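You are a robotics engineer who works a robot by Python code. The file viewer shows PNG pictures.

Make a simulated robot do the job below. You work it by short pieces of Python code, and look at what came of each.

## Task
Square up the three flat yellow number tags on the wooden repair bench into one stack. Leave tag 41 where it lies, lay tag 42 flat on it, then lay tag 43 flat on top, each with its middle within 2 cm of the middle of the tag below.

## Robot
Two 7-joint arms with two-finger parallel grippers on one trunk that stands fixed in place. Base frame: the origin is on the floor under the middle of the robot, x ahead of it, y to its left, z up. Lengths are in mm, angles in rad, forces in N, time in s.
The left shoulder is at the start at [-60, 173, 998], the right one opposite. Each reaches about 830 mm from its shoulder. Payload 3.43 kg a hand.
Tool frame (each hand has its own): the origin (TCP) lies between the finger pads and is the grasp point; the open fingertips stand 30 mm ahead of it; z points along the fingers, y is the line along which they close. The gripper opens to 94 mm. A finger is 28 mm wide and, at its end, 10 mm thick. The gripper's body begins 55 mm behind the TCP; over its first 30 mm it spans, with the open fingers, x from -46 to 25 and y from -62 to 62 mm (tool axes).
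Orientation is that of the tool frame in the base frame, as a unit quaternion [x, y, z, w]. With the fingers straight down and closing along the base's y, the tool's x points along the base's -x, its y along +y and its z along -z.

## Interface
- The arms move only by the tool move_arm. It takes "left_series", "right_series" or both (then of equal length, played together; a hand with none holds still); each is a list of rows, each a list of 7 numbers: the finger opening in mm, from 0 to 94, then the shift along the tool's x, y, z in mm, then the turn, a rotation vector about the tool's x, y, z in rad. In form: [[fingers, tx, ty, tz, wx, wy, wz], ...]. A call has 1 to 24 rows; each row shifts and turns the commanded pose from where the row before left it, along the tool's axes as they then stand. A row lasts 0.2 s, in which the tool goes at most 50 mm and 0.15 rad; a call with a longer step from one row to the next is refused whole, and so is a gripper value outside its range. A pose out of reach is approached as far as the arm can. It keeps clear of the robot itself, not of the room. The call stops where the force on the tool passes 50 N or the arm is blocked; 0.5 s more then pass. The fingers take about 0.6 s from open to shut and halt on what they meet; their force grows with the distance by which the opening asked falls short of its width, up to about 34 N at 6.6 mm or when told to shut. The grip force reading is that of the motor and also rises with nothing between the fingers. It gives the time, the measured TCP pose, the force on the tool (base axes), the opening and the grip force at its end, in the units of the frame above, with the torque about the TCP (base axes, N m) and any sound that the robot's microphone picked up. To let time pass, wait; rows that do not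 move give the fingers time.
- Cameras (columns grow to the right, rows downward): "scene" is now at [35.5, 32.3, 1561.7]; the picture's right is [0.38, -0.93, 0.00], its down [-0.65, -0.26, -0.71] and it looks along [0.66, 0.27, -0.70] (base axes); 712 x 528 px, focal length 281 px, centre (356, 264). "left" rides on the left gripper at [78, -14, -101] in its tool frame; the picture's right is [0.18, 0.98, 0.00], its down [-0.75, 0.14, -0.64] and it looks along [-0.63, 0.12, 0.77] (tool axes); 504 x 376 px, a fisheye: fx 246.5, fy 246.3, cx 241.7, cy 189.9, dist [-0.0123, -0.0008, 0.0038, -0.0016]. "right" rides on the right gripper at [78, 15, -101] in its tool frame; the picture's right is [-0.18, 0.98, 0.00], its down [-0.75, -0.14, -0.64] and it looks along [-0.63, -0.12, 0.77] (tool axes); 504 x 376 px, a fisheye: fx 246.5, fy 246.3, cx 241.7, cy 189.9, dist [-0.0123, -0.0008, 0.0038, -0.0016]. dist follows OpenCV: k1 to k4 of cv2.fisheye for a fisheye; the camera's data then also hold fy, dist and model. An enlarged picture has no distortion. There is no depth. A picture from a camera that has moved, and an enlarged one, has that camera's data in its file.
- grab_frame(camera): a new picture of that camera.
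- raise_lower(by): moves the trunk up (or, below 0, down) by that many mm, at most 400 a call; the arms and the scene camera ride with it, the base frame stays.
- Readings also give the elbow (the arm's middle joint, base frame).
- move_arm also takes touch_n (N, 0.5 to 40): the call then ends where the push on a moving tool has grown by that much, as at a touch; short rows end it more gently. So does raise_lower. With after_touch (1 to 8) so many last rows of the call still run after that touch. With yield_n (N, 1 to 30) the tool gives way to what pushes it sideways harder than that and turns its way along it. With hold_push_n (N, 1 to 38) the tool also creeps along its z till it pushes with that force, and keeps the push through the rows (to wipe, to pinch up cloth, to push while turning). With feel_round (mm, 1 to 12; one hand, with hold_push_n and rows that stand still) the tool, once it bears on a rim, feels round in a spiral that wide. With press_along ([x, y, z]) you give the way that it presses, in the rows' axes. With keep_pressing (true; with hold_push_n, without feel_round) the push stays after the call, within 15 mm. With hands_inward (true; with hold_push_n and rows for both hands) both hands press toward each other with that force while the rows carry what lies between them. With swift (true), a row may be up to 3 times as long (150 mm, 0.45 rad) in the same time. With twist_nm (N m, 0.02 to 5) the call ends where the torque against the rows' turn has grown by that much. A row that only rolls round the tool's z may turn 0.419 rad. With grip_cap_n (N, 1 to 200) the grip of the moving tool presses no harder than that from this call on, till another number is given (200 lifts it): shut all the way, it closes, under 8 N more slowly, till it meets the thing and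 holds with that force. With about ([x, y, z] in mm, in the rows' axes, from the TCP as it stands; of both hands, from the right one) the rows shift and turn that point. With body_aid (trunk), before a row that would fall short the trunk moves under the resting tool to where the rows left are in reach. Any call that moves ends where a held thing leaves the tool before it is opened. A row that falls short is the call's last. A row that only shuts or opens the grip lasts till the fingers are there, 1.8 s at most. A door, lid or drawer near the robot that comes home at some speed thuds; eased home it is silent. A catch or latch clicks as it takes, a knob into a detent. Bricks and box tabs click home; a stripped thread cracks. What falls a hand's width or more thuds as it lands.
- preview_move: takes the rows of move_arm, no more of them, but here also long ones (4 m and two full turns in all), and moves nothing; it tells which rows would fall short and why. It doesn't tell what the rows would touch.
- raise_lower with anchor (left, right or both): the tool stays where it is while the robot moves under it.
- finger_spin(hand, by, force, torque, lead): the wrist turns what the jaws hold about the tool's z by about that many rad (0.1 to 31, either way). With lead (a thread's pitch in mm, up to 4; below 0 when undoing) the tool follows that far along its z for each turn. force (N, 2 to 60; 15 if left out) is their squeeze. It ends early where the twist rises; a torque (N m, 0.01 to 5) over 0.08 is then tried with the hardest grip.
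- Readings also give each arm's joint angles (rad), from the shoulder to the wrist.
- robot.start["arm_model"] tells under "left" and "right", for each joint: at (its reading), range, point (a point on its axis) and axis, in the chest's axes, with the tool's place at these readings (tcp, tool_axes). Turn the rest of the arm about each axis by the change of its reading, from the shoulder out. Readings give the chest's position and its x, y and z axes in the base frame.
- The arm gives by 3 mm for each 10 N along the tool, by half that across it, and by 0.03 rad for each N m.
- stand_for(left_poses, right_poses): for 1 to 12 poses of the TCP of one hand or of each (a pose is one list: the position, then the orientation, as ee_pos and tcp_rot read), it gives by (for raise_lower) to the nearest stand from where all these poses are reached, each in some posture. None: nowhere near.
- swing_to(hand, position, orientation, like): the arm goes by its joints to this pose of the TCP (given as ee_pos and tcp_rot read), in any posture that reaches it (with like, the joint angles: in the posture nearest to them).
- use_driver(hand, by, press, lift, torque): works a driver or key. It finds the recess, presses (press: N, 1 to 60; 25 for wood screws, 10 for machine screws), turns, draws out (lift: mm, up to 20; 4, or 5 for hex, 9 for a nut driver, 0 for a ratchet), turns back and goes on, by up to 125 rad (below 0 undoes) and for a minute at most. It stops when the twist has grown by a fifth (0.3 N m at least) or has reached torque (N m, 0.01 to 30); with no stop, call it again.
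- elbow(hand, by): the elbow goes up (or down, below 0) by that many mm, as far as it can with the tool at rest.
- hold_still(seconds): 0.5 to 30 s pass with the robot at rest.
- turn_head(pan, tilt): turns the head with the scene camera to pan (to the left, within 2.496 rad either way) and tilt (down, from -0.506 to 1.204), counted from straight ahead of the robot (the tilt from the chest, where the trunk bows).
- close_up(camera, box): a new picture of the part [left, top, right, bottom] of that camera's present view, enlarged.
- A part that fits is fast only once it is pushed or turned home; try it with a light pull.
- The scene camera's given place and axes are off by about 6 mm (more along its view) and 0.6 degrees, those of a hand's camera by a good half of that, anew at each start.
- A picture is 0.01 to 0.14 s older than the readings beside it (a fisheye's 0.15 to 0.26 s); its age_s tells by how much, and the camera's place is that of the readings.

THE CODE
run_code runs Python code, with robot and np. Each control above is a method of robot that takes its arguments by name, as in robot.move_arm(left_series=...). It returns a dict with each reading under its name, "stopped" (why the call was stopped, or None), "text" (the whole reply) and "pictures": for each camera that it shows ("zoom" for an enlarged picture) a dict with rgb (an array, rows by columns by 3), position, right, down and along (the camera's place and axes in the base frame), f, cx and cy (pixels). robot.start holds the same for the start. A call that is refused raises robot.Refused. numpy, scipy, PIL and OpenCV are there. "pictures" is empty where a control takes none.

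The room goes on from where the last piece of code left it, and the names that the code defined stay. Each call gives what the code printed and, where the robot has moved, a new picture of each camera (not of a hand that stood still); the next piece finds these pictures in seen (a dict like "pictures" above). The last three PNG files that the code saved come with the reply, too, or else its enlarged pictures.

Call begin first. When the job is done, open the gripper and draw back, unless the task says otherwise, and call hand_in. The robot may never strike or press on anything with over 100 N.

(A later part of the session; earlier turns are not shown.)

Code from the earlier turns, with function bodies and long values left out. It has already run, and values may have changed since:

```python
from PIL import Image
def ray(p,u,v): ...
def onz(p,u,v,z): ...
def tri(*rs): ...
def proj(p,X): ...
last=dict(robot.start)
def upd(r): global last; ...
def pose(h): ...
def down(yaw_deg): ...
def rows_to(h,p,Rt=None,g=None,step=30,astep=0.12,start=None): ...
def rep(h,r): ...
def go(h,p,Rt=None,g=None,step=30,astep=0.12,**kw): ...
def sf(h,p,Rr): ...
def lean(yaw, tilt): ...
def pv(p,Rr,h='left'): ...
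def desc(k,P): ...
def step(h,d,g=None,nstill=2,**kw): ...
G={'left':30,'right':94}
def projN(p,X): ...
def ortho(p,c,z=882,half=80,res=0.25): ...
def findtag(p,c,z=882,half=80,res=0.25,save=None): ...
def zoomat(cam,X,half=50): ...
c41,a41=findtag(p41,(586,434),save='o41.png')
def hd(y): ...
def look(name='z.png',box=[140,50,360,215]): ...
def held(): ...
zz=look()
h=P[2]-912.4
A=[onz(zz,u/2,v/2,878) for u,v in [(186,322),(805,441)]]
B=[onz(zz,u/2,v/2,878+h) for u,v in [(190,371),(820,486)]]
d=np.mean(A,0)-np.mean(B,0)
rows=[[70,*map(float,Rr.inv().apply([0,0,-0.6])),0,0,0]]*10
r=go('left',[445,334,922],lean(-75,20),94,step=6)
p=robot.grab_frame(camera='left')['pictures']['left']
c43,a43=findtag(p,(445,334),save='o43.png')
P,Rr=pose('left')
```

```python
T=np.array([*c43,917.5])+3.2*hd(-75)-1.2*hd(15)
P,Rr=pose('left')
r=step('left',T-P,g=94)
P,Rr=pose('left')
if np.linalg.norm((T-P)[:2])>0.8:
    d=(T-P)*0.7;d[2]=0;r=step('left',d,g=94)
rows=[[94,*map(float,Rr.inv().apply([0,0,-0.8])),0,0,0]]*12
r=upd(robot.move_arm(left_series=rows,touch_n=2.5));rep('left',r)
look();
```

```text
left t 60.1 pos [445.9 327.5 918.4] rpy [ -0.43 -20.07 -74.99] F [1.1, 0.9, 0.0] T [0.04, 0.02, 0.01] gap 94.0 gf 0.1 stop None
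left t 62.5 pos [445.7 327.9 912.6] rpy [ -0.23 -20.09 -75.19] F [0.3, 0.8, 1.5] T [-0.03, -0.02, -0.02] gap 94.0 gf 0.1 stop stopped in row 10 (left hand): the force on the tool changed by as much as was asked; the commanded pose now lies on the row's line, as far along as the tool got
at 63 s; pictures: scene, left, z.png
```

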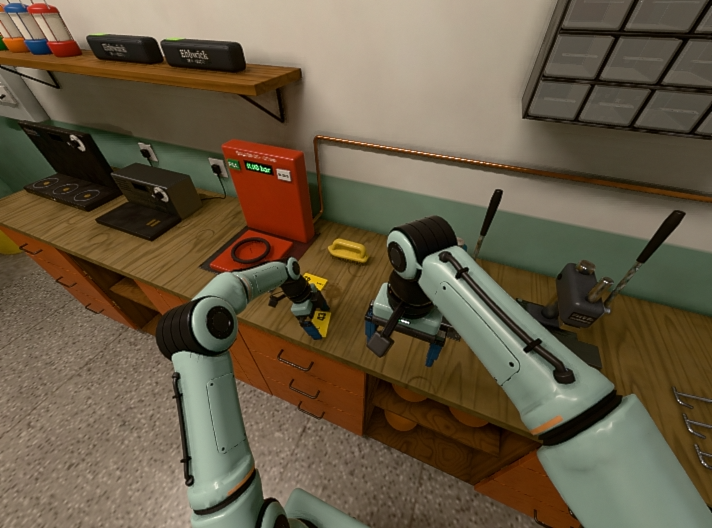

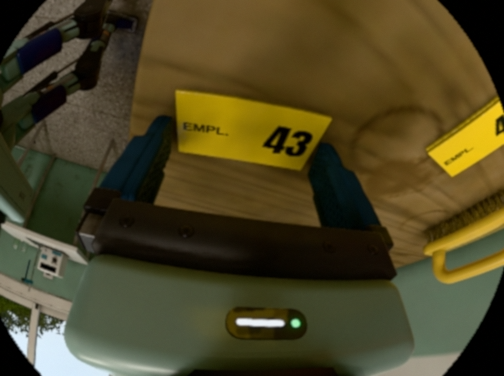

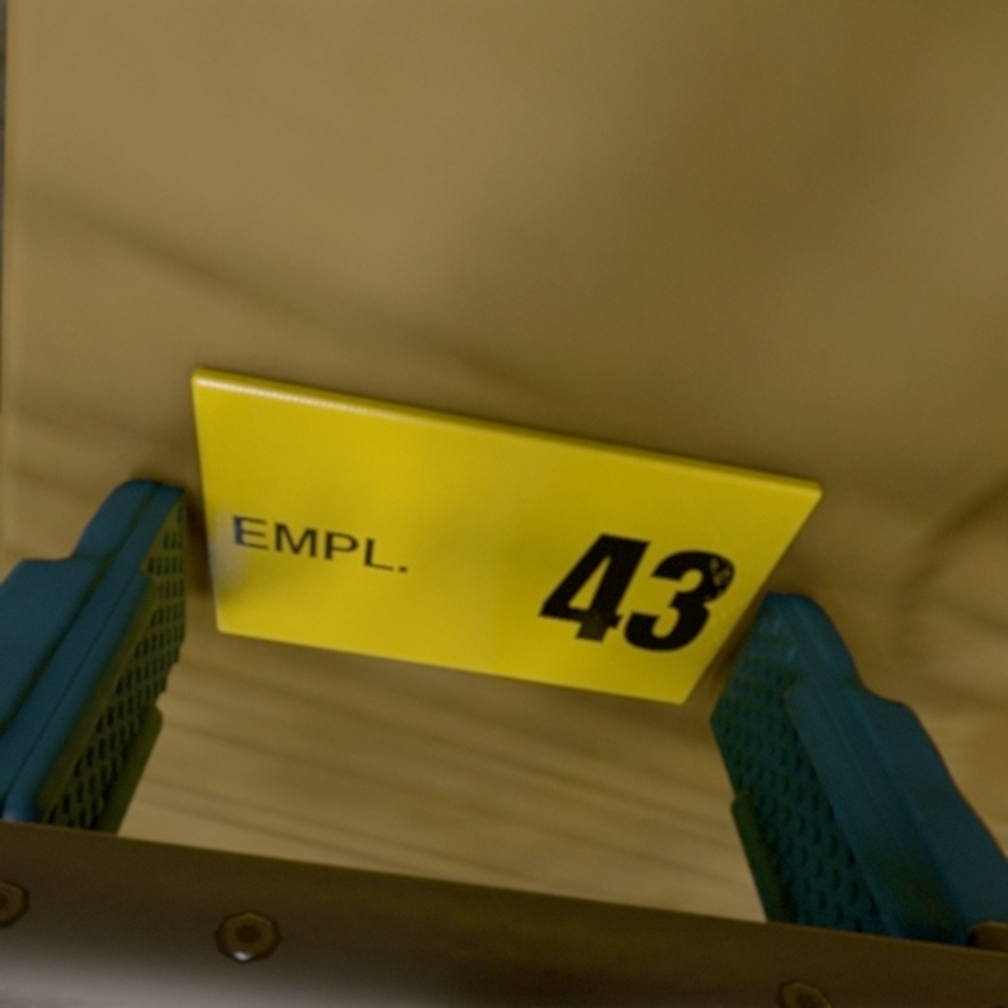

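```python
r=step('left',[0,0,-0.5],g=94)
G['left']=70
r=upd(robot.move_arm(left_series=[[70,0,0,0,0,0,0]]*7,grip_cap_n=12));rep('left',r)
zg=last['left_ee_pos'][2]
if 87<r['left_finger_gap']<92:
    r=step('left',[0,0,3],g=70)
    r=step('left',[0,0,4],g=70)
look();
```

```text
left t 63.2 pos [445.7 327.9 912.5] rpy [ -0.16 -20.18 -75.2 ] F [0.0, -0.8, 1.5] T [0.02, -0.08, -0.01] gap 93.9 gf 0.1 stop None
left t 65.2 pos [445.2 327.9 912.4] rpy [ -0.04 -19.95 -75.22] F [0.9, 0.4, 2.5] T [0.03, 0.03, 0.04] gap 89.5 gf 10.2 stop None
left t 65.9 pos [444.9 327.9 914.7] rpy [ -0.06 -20.11 -75.22] F [-0.6, -0.5, -0.2] T [-0.01, -0.01, 0.02] gap 89.5 gf 9.7 stop None
left t 66.6 pos [444.2 328.5 919.5] rpy [ -0.06 -20.11 -75.22] F [-0.3, -0.5, 0.1] T [0.04, 0.0, 0.01] gap 89.5 gf 9.8 stop None
at 67 s; pictures: scene, left, z.png
```

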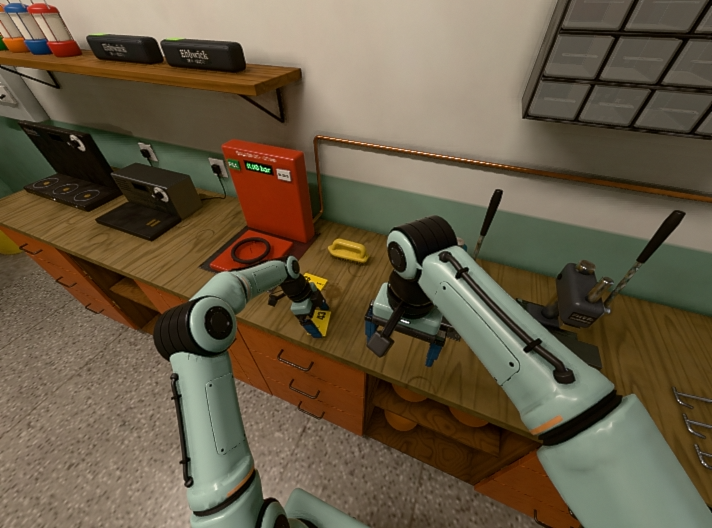

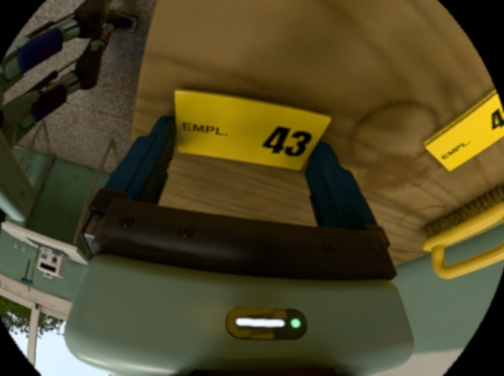

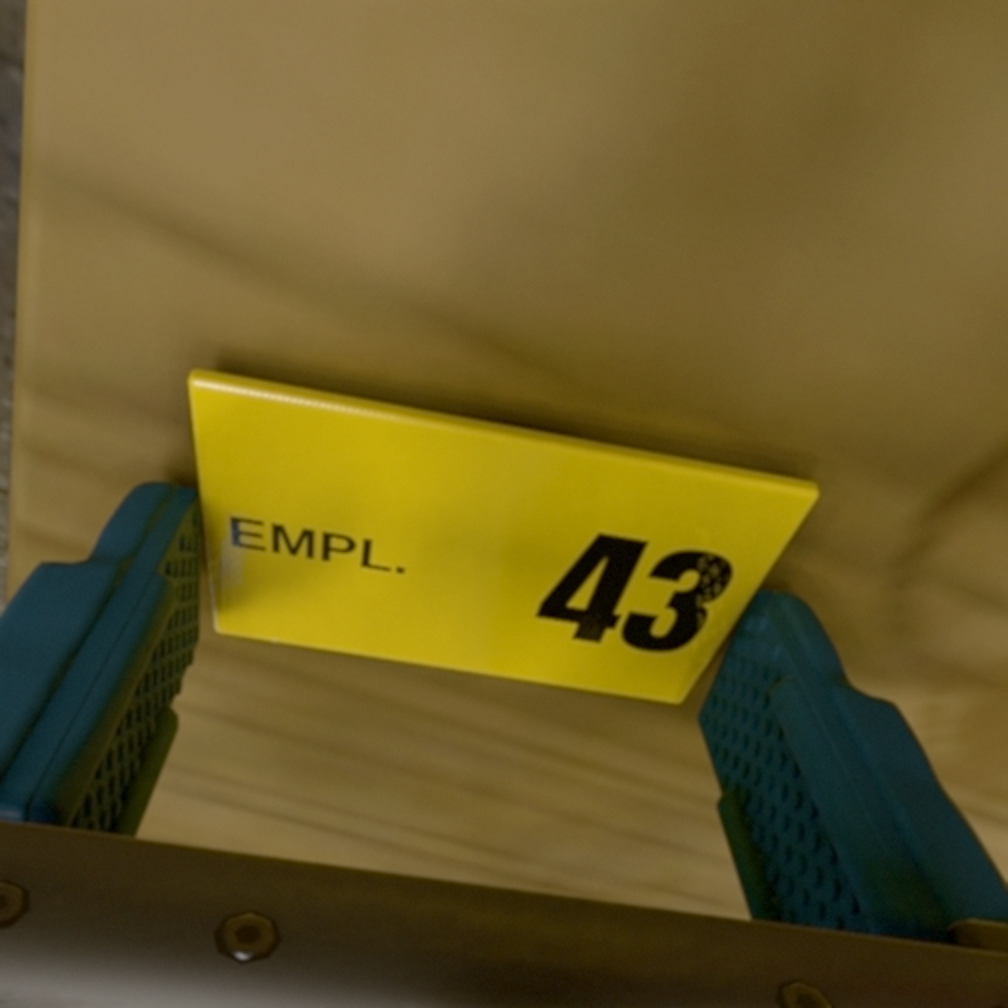

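```python
r=go('left',[455,345,934],lean(-75,20),70,step=6)
r=go('left',[495,410,934],lean(-1,20),70,step=8,astep=0.06)
r=go('left',[588.5,429.9,930],lean(-0.9,19.9),70,step=8)
P,Rr=pose('left')
r=step('left',np.array([588.5,429.9,923])-P,g=70)
look();
```

```text
left t 68.1 pos [455.  344.7 933.2] rpy [ -0.06 -20.11 -75.22] F [0.7, -0.3, -0.2] T [-0.01, 0.01, 0.02] gap 89.5 gf 10.2 stop None
left t 73.1 pos [496.2 411.3 933.6] rpy [  0.03 -19.81  -0.82] F [0.0, 0.2, -0.7] T [0.02, 0.01, -0.02] gap 89.5 gf 9.8 stop None
left t 76.0 pos [587.6 428.2 930.2] rpy [  0.01 -20.15  -0.7 ] F [0.4, -0.3, -0.7] T [0.0, 0.03, 0.01] gap 89.5 gf 10.0 stop None
left t 76.7 pos [587.7 430.9 924.3] rpy [  0.13 -20.28  -0.72] F [-0.2, -0.4, -0.7] T [-0.04, 0.01, -0.02] gap 89.5 gf 10.0 stop None
at 77 s; pictures: scene, left, z.png
```

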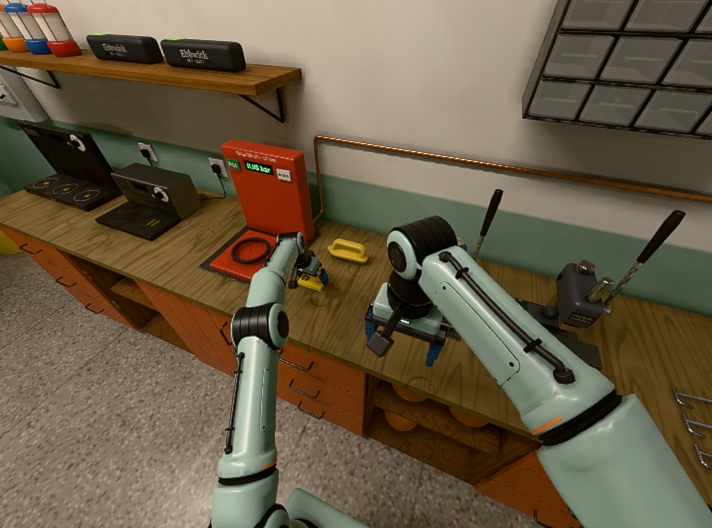

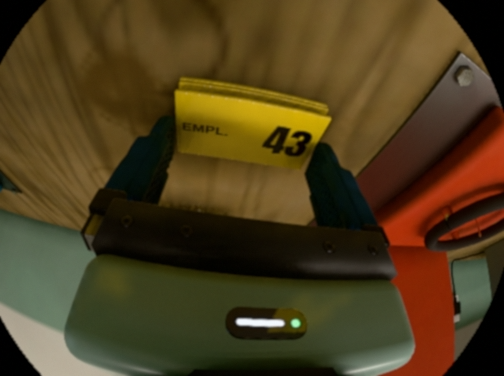

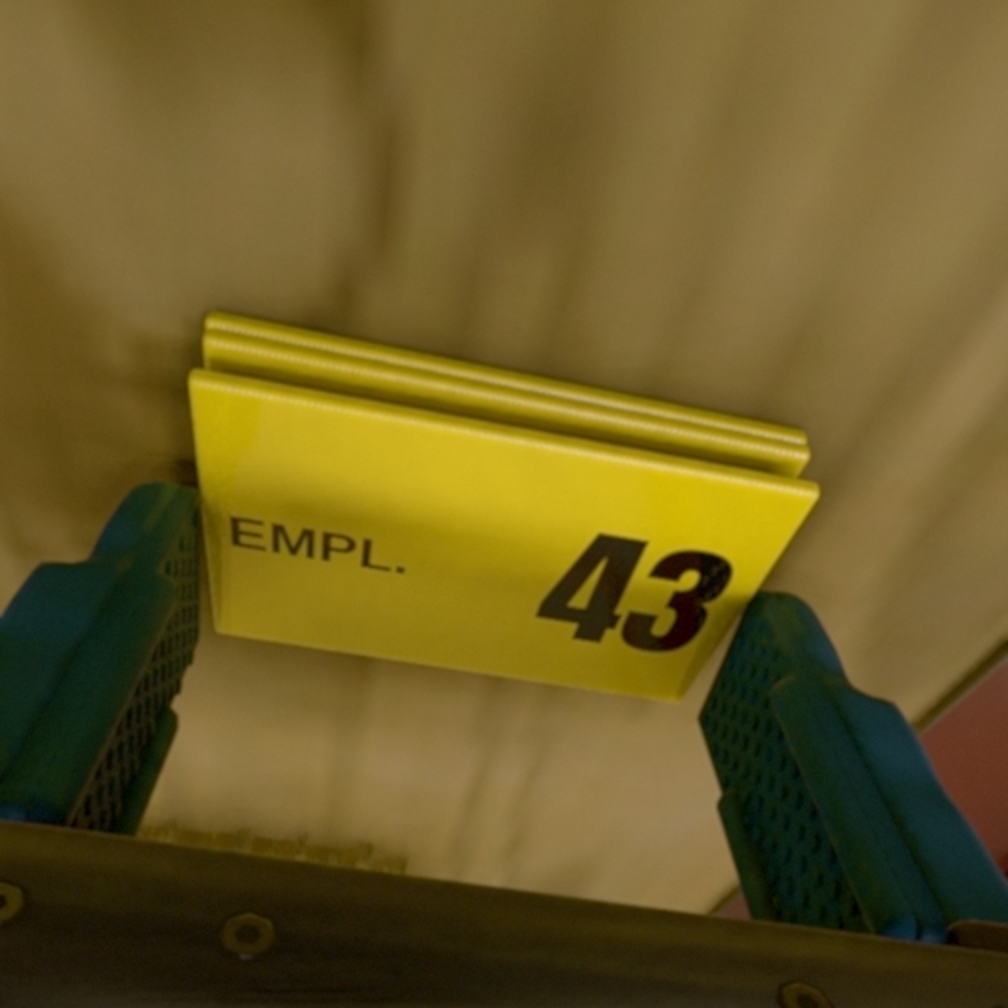

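```python
P,Rr=pose('left')
rows=[[70,*map(float,Rr.inv().apply([0,0,-0.6])),0,0,0]]*14
r=upd(robot.move_arm(left_series=rows,touch_n=2.0));rep('left',r)
look();
```

```text
left t 79.7 pos [589.1 430.3 918.2] rpy [  0.01 -20.15  -0.7 ] F [-0.6, -0.6, 0.9] T [-0.04, -0.02, -0.03] gap 89.5 gf 9.6 stop stopped in row 12 (left hand): the force on the tool changed by as much as was asked; the commanded pose now lies on the row's line, as far along as the tool got
at 80 s; pictures: scene, left, z.png
```

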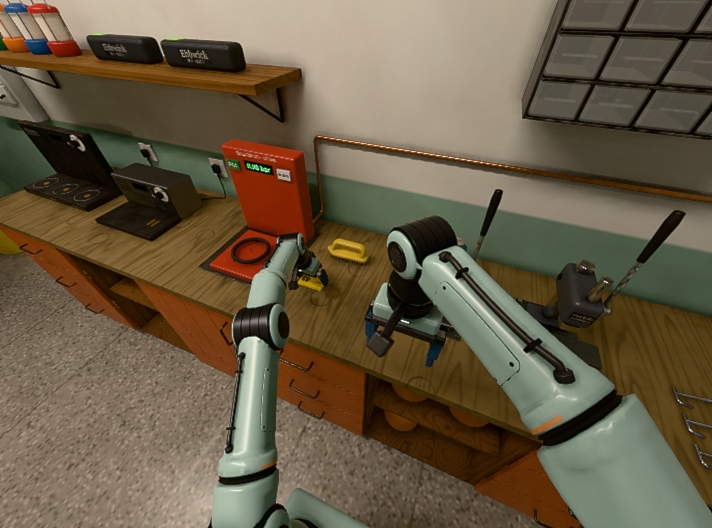

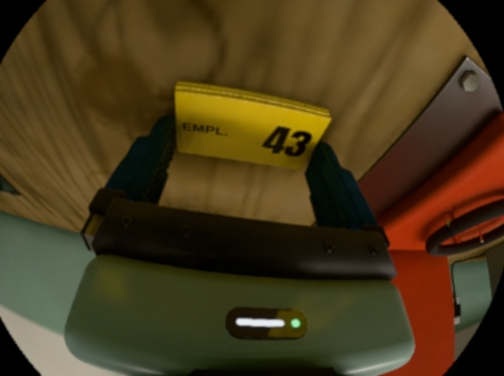

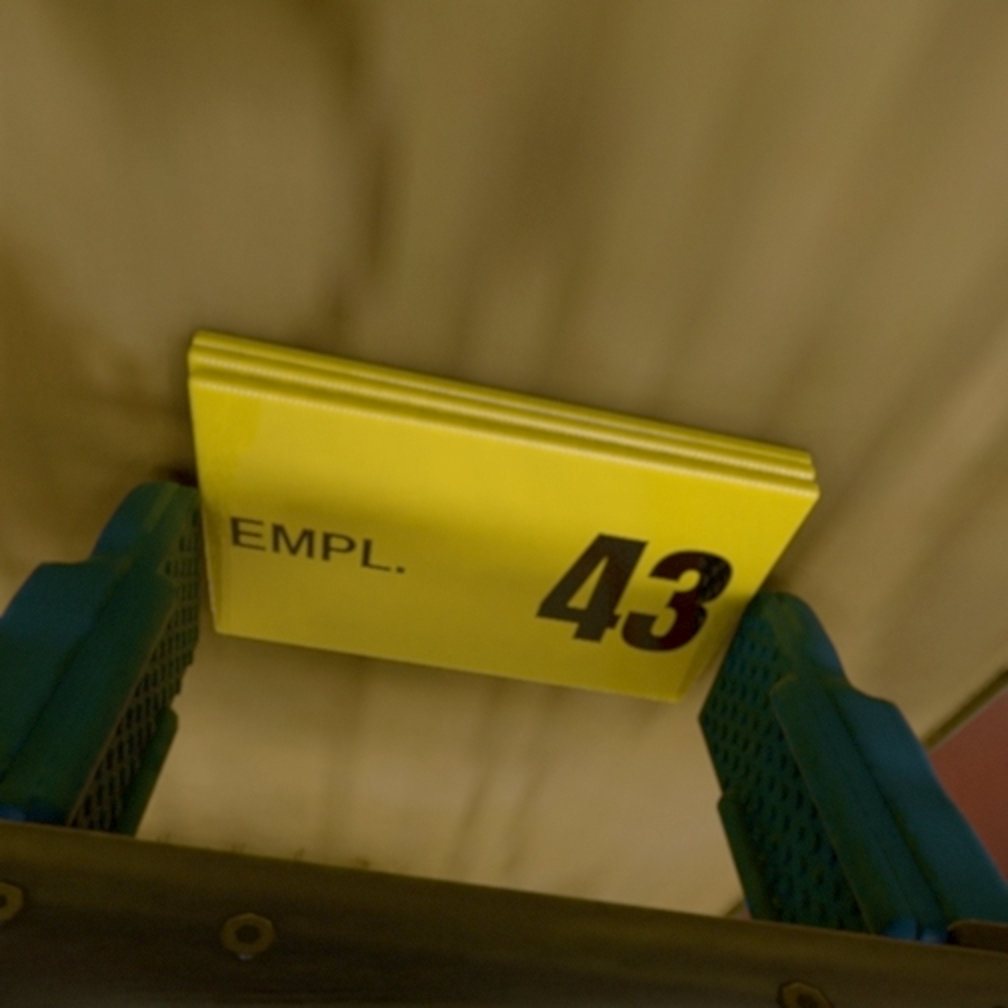

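```python
G['left']=94
r=upd(robot.move_arm(left_series=[[94,0,0,0,0,0,0]]*4));rep('left',r)
r=step('left',[0,0,6],g=94)
r=go('left',[580,434,945],lean(-1,20),94,step=8)
p=robot.grab_frame(camera='left')['pictures']['left']
c,a=findtag(p,(586,434),z=885);print('41 before',c41,a41)
look();
r=go('left',[480,450,1010],lean(0,20),94)
r=go('left',[220,520,1080],lean(0,5),94)
r=upd(robot.hold_still(seconds=1.5))
zs=zoomat('scene',[586,419,885],30)
Image.fromarray(zs['rgb']).save('s.png')
zs=zoomat('scene',[540,430,885],90)
Image.fromarray(zs['rgb']).save('s2.png')
```

```text
left t 80.8 pos [589.  430.3 918.2] rpy [  0.01 -20.15  -0.7 ] F [-0.2, -0.6, 0.2] T [0.02, -0.02, 0.01] gap 94.1 gf 0.0 stop None
left t 81.5 pos [588.6 430.6 923.9] rpy [  0.01 -20.15  -0.7 ] F [-0.4, 0.2, -0.4] T [-0.02, -0.01, -0.02] gap 94.1 gf 0.0 stop None
left t 82.6 pos [580.1 433.3 945.4] rpy [  0.09 -20.03  -1.18] F [0.6, 0.2, -1.5] T [-0.02, 0.03, 0.01] gap 94.1 gf 0.0 stop None
tag c [589.01 429.57] size 89.7 x 57.3 ang 89.1
41 before [588.14 432.14] 89.13522
left t 84.1 pos [ 480.4  450.  1010.1] rpy [ -0.2  -19.92  -0.2 ] F [-0.3, 0.6, 0.7] T [0.01, 0.01, 0.03] gap 94.1 gf 0.1 stop None
left t 86.8 pos [ 218.7  520.1 1081.8] rpy [ 0.34 -4.81 -0.01] F [0.2, -0.6, 0.8] T [0.03, -0.02, 0.03] gap 94.1 gf 0.0 stop None
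at 88 s; pictures: scene, left, z.png, s.png, s2.png
```

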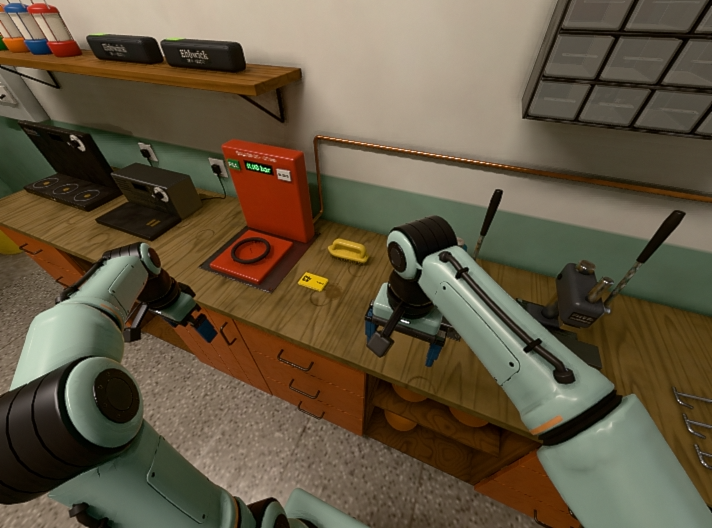

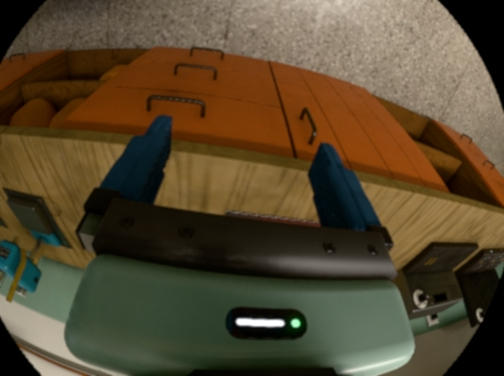

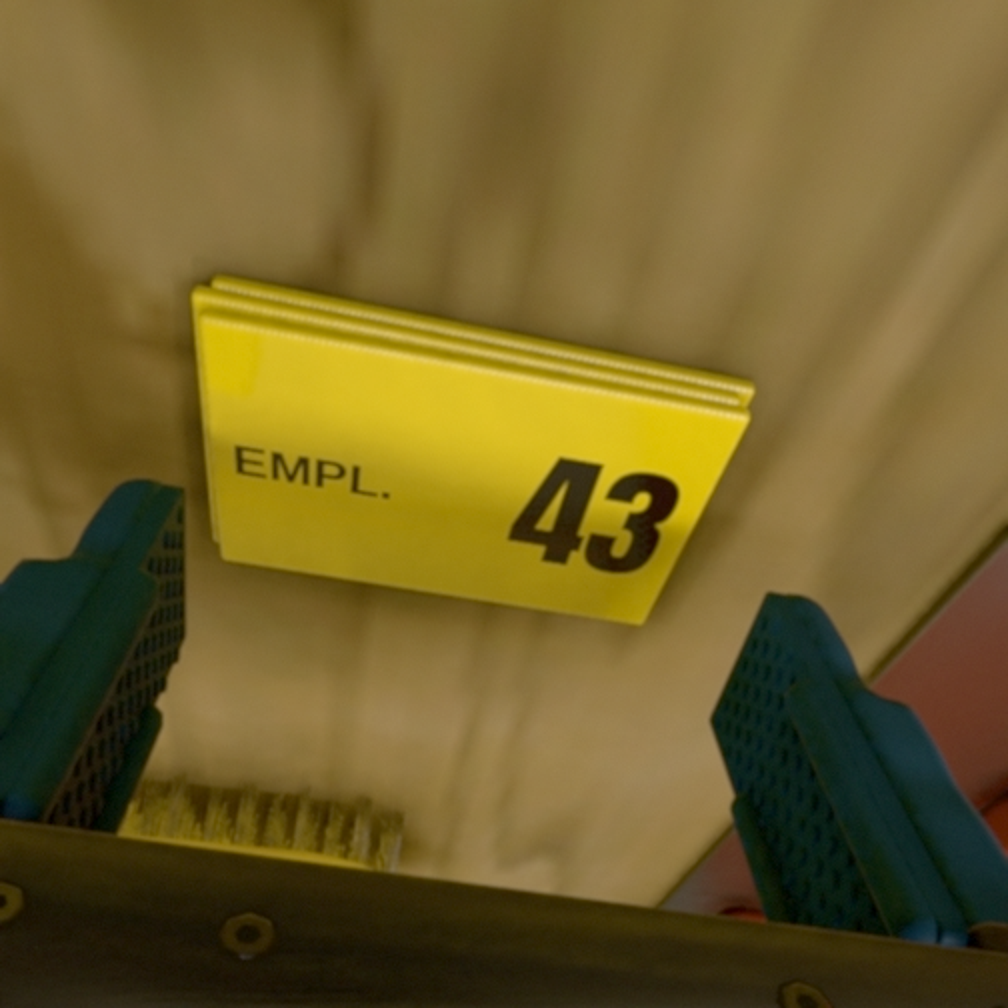

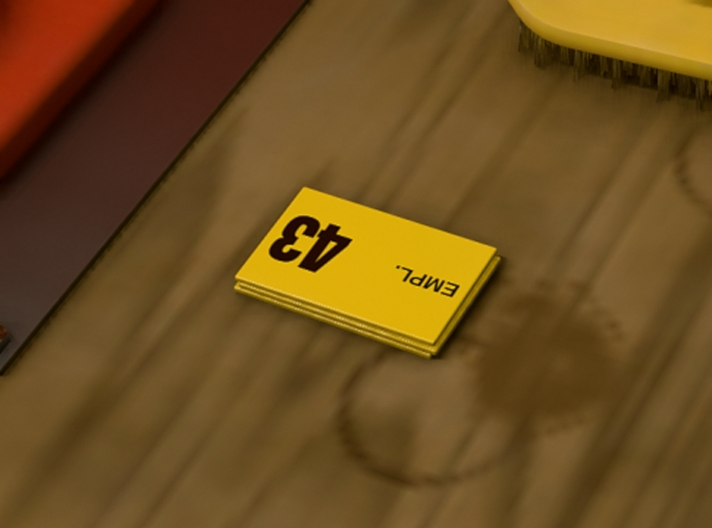

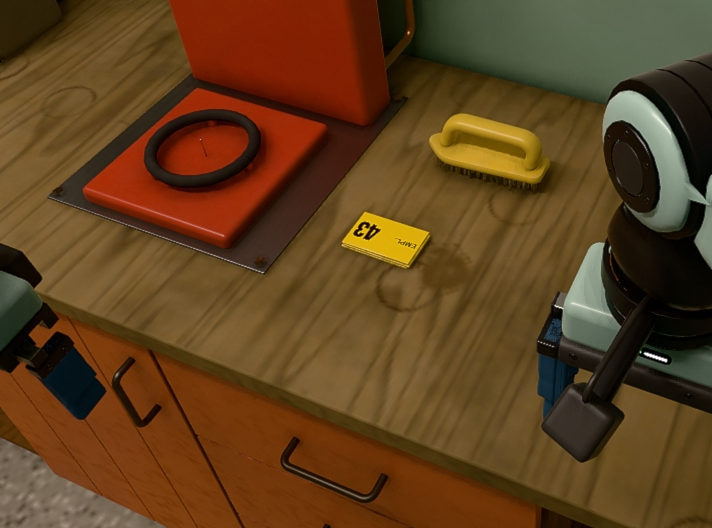

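Request:
hand_in()

```text
Handed in.
```

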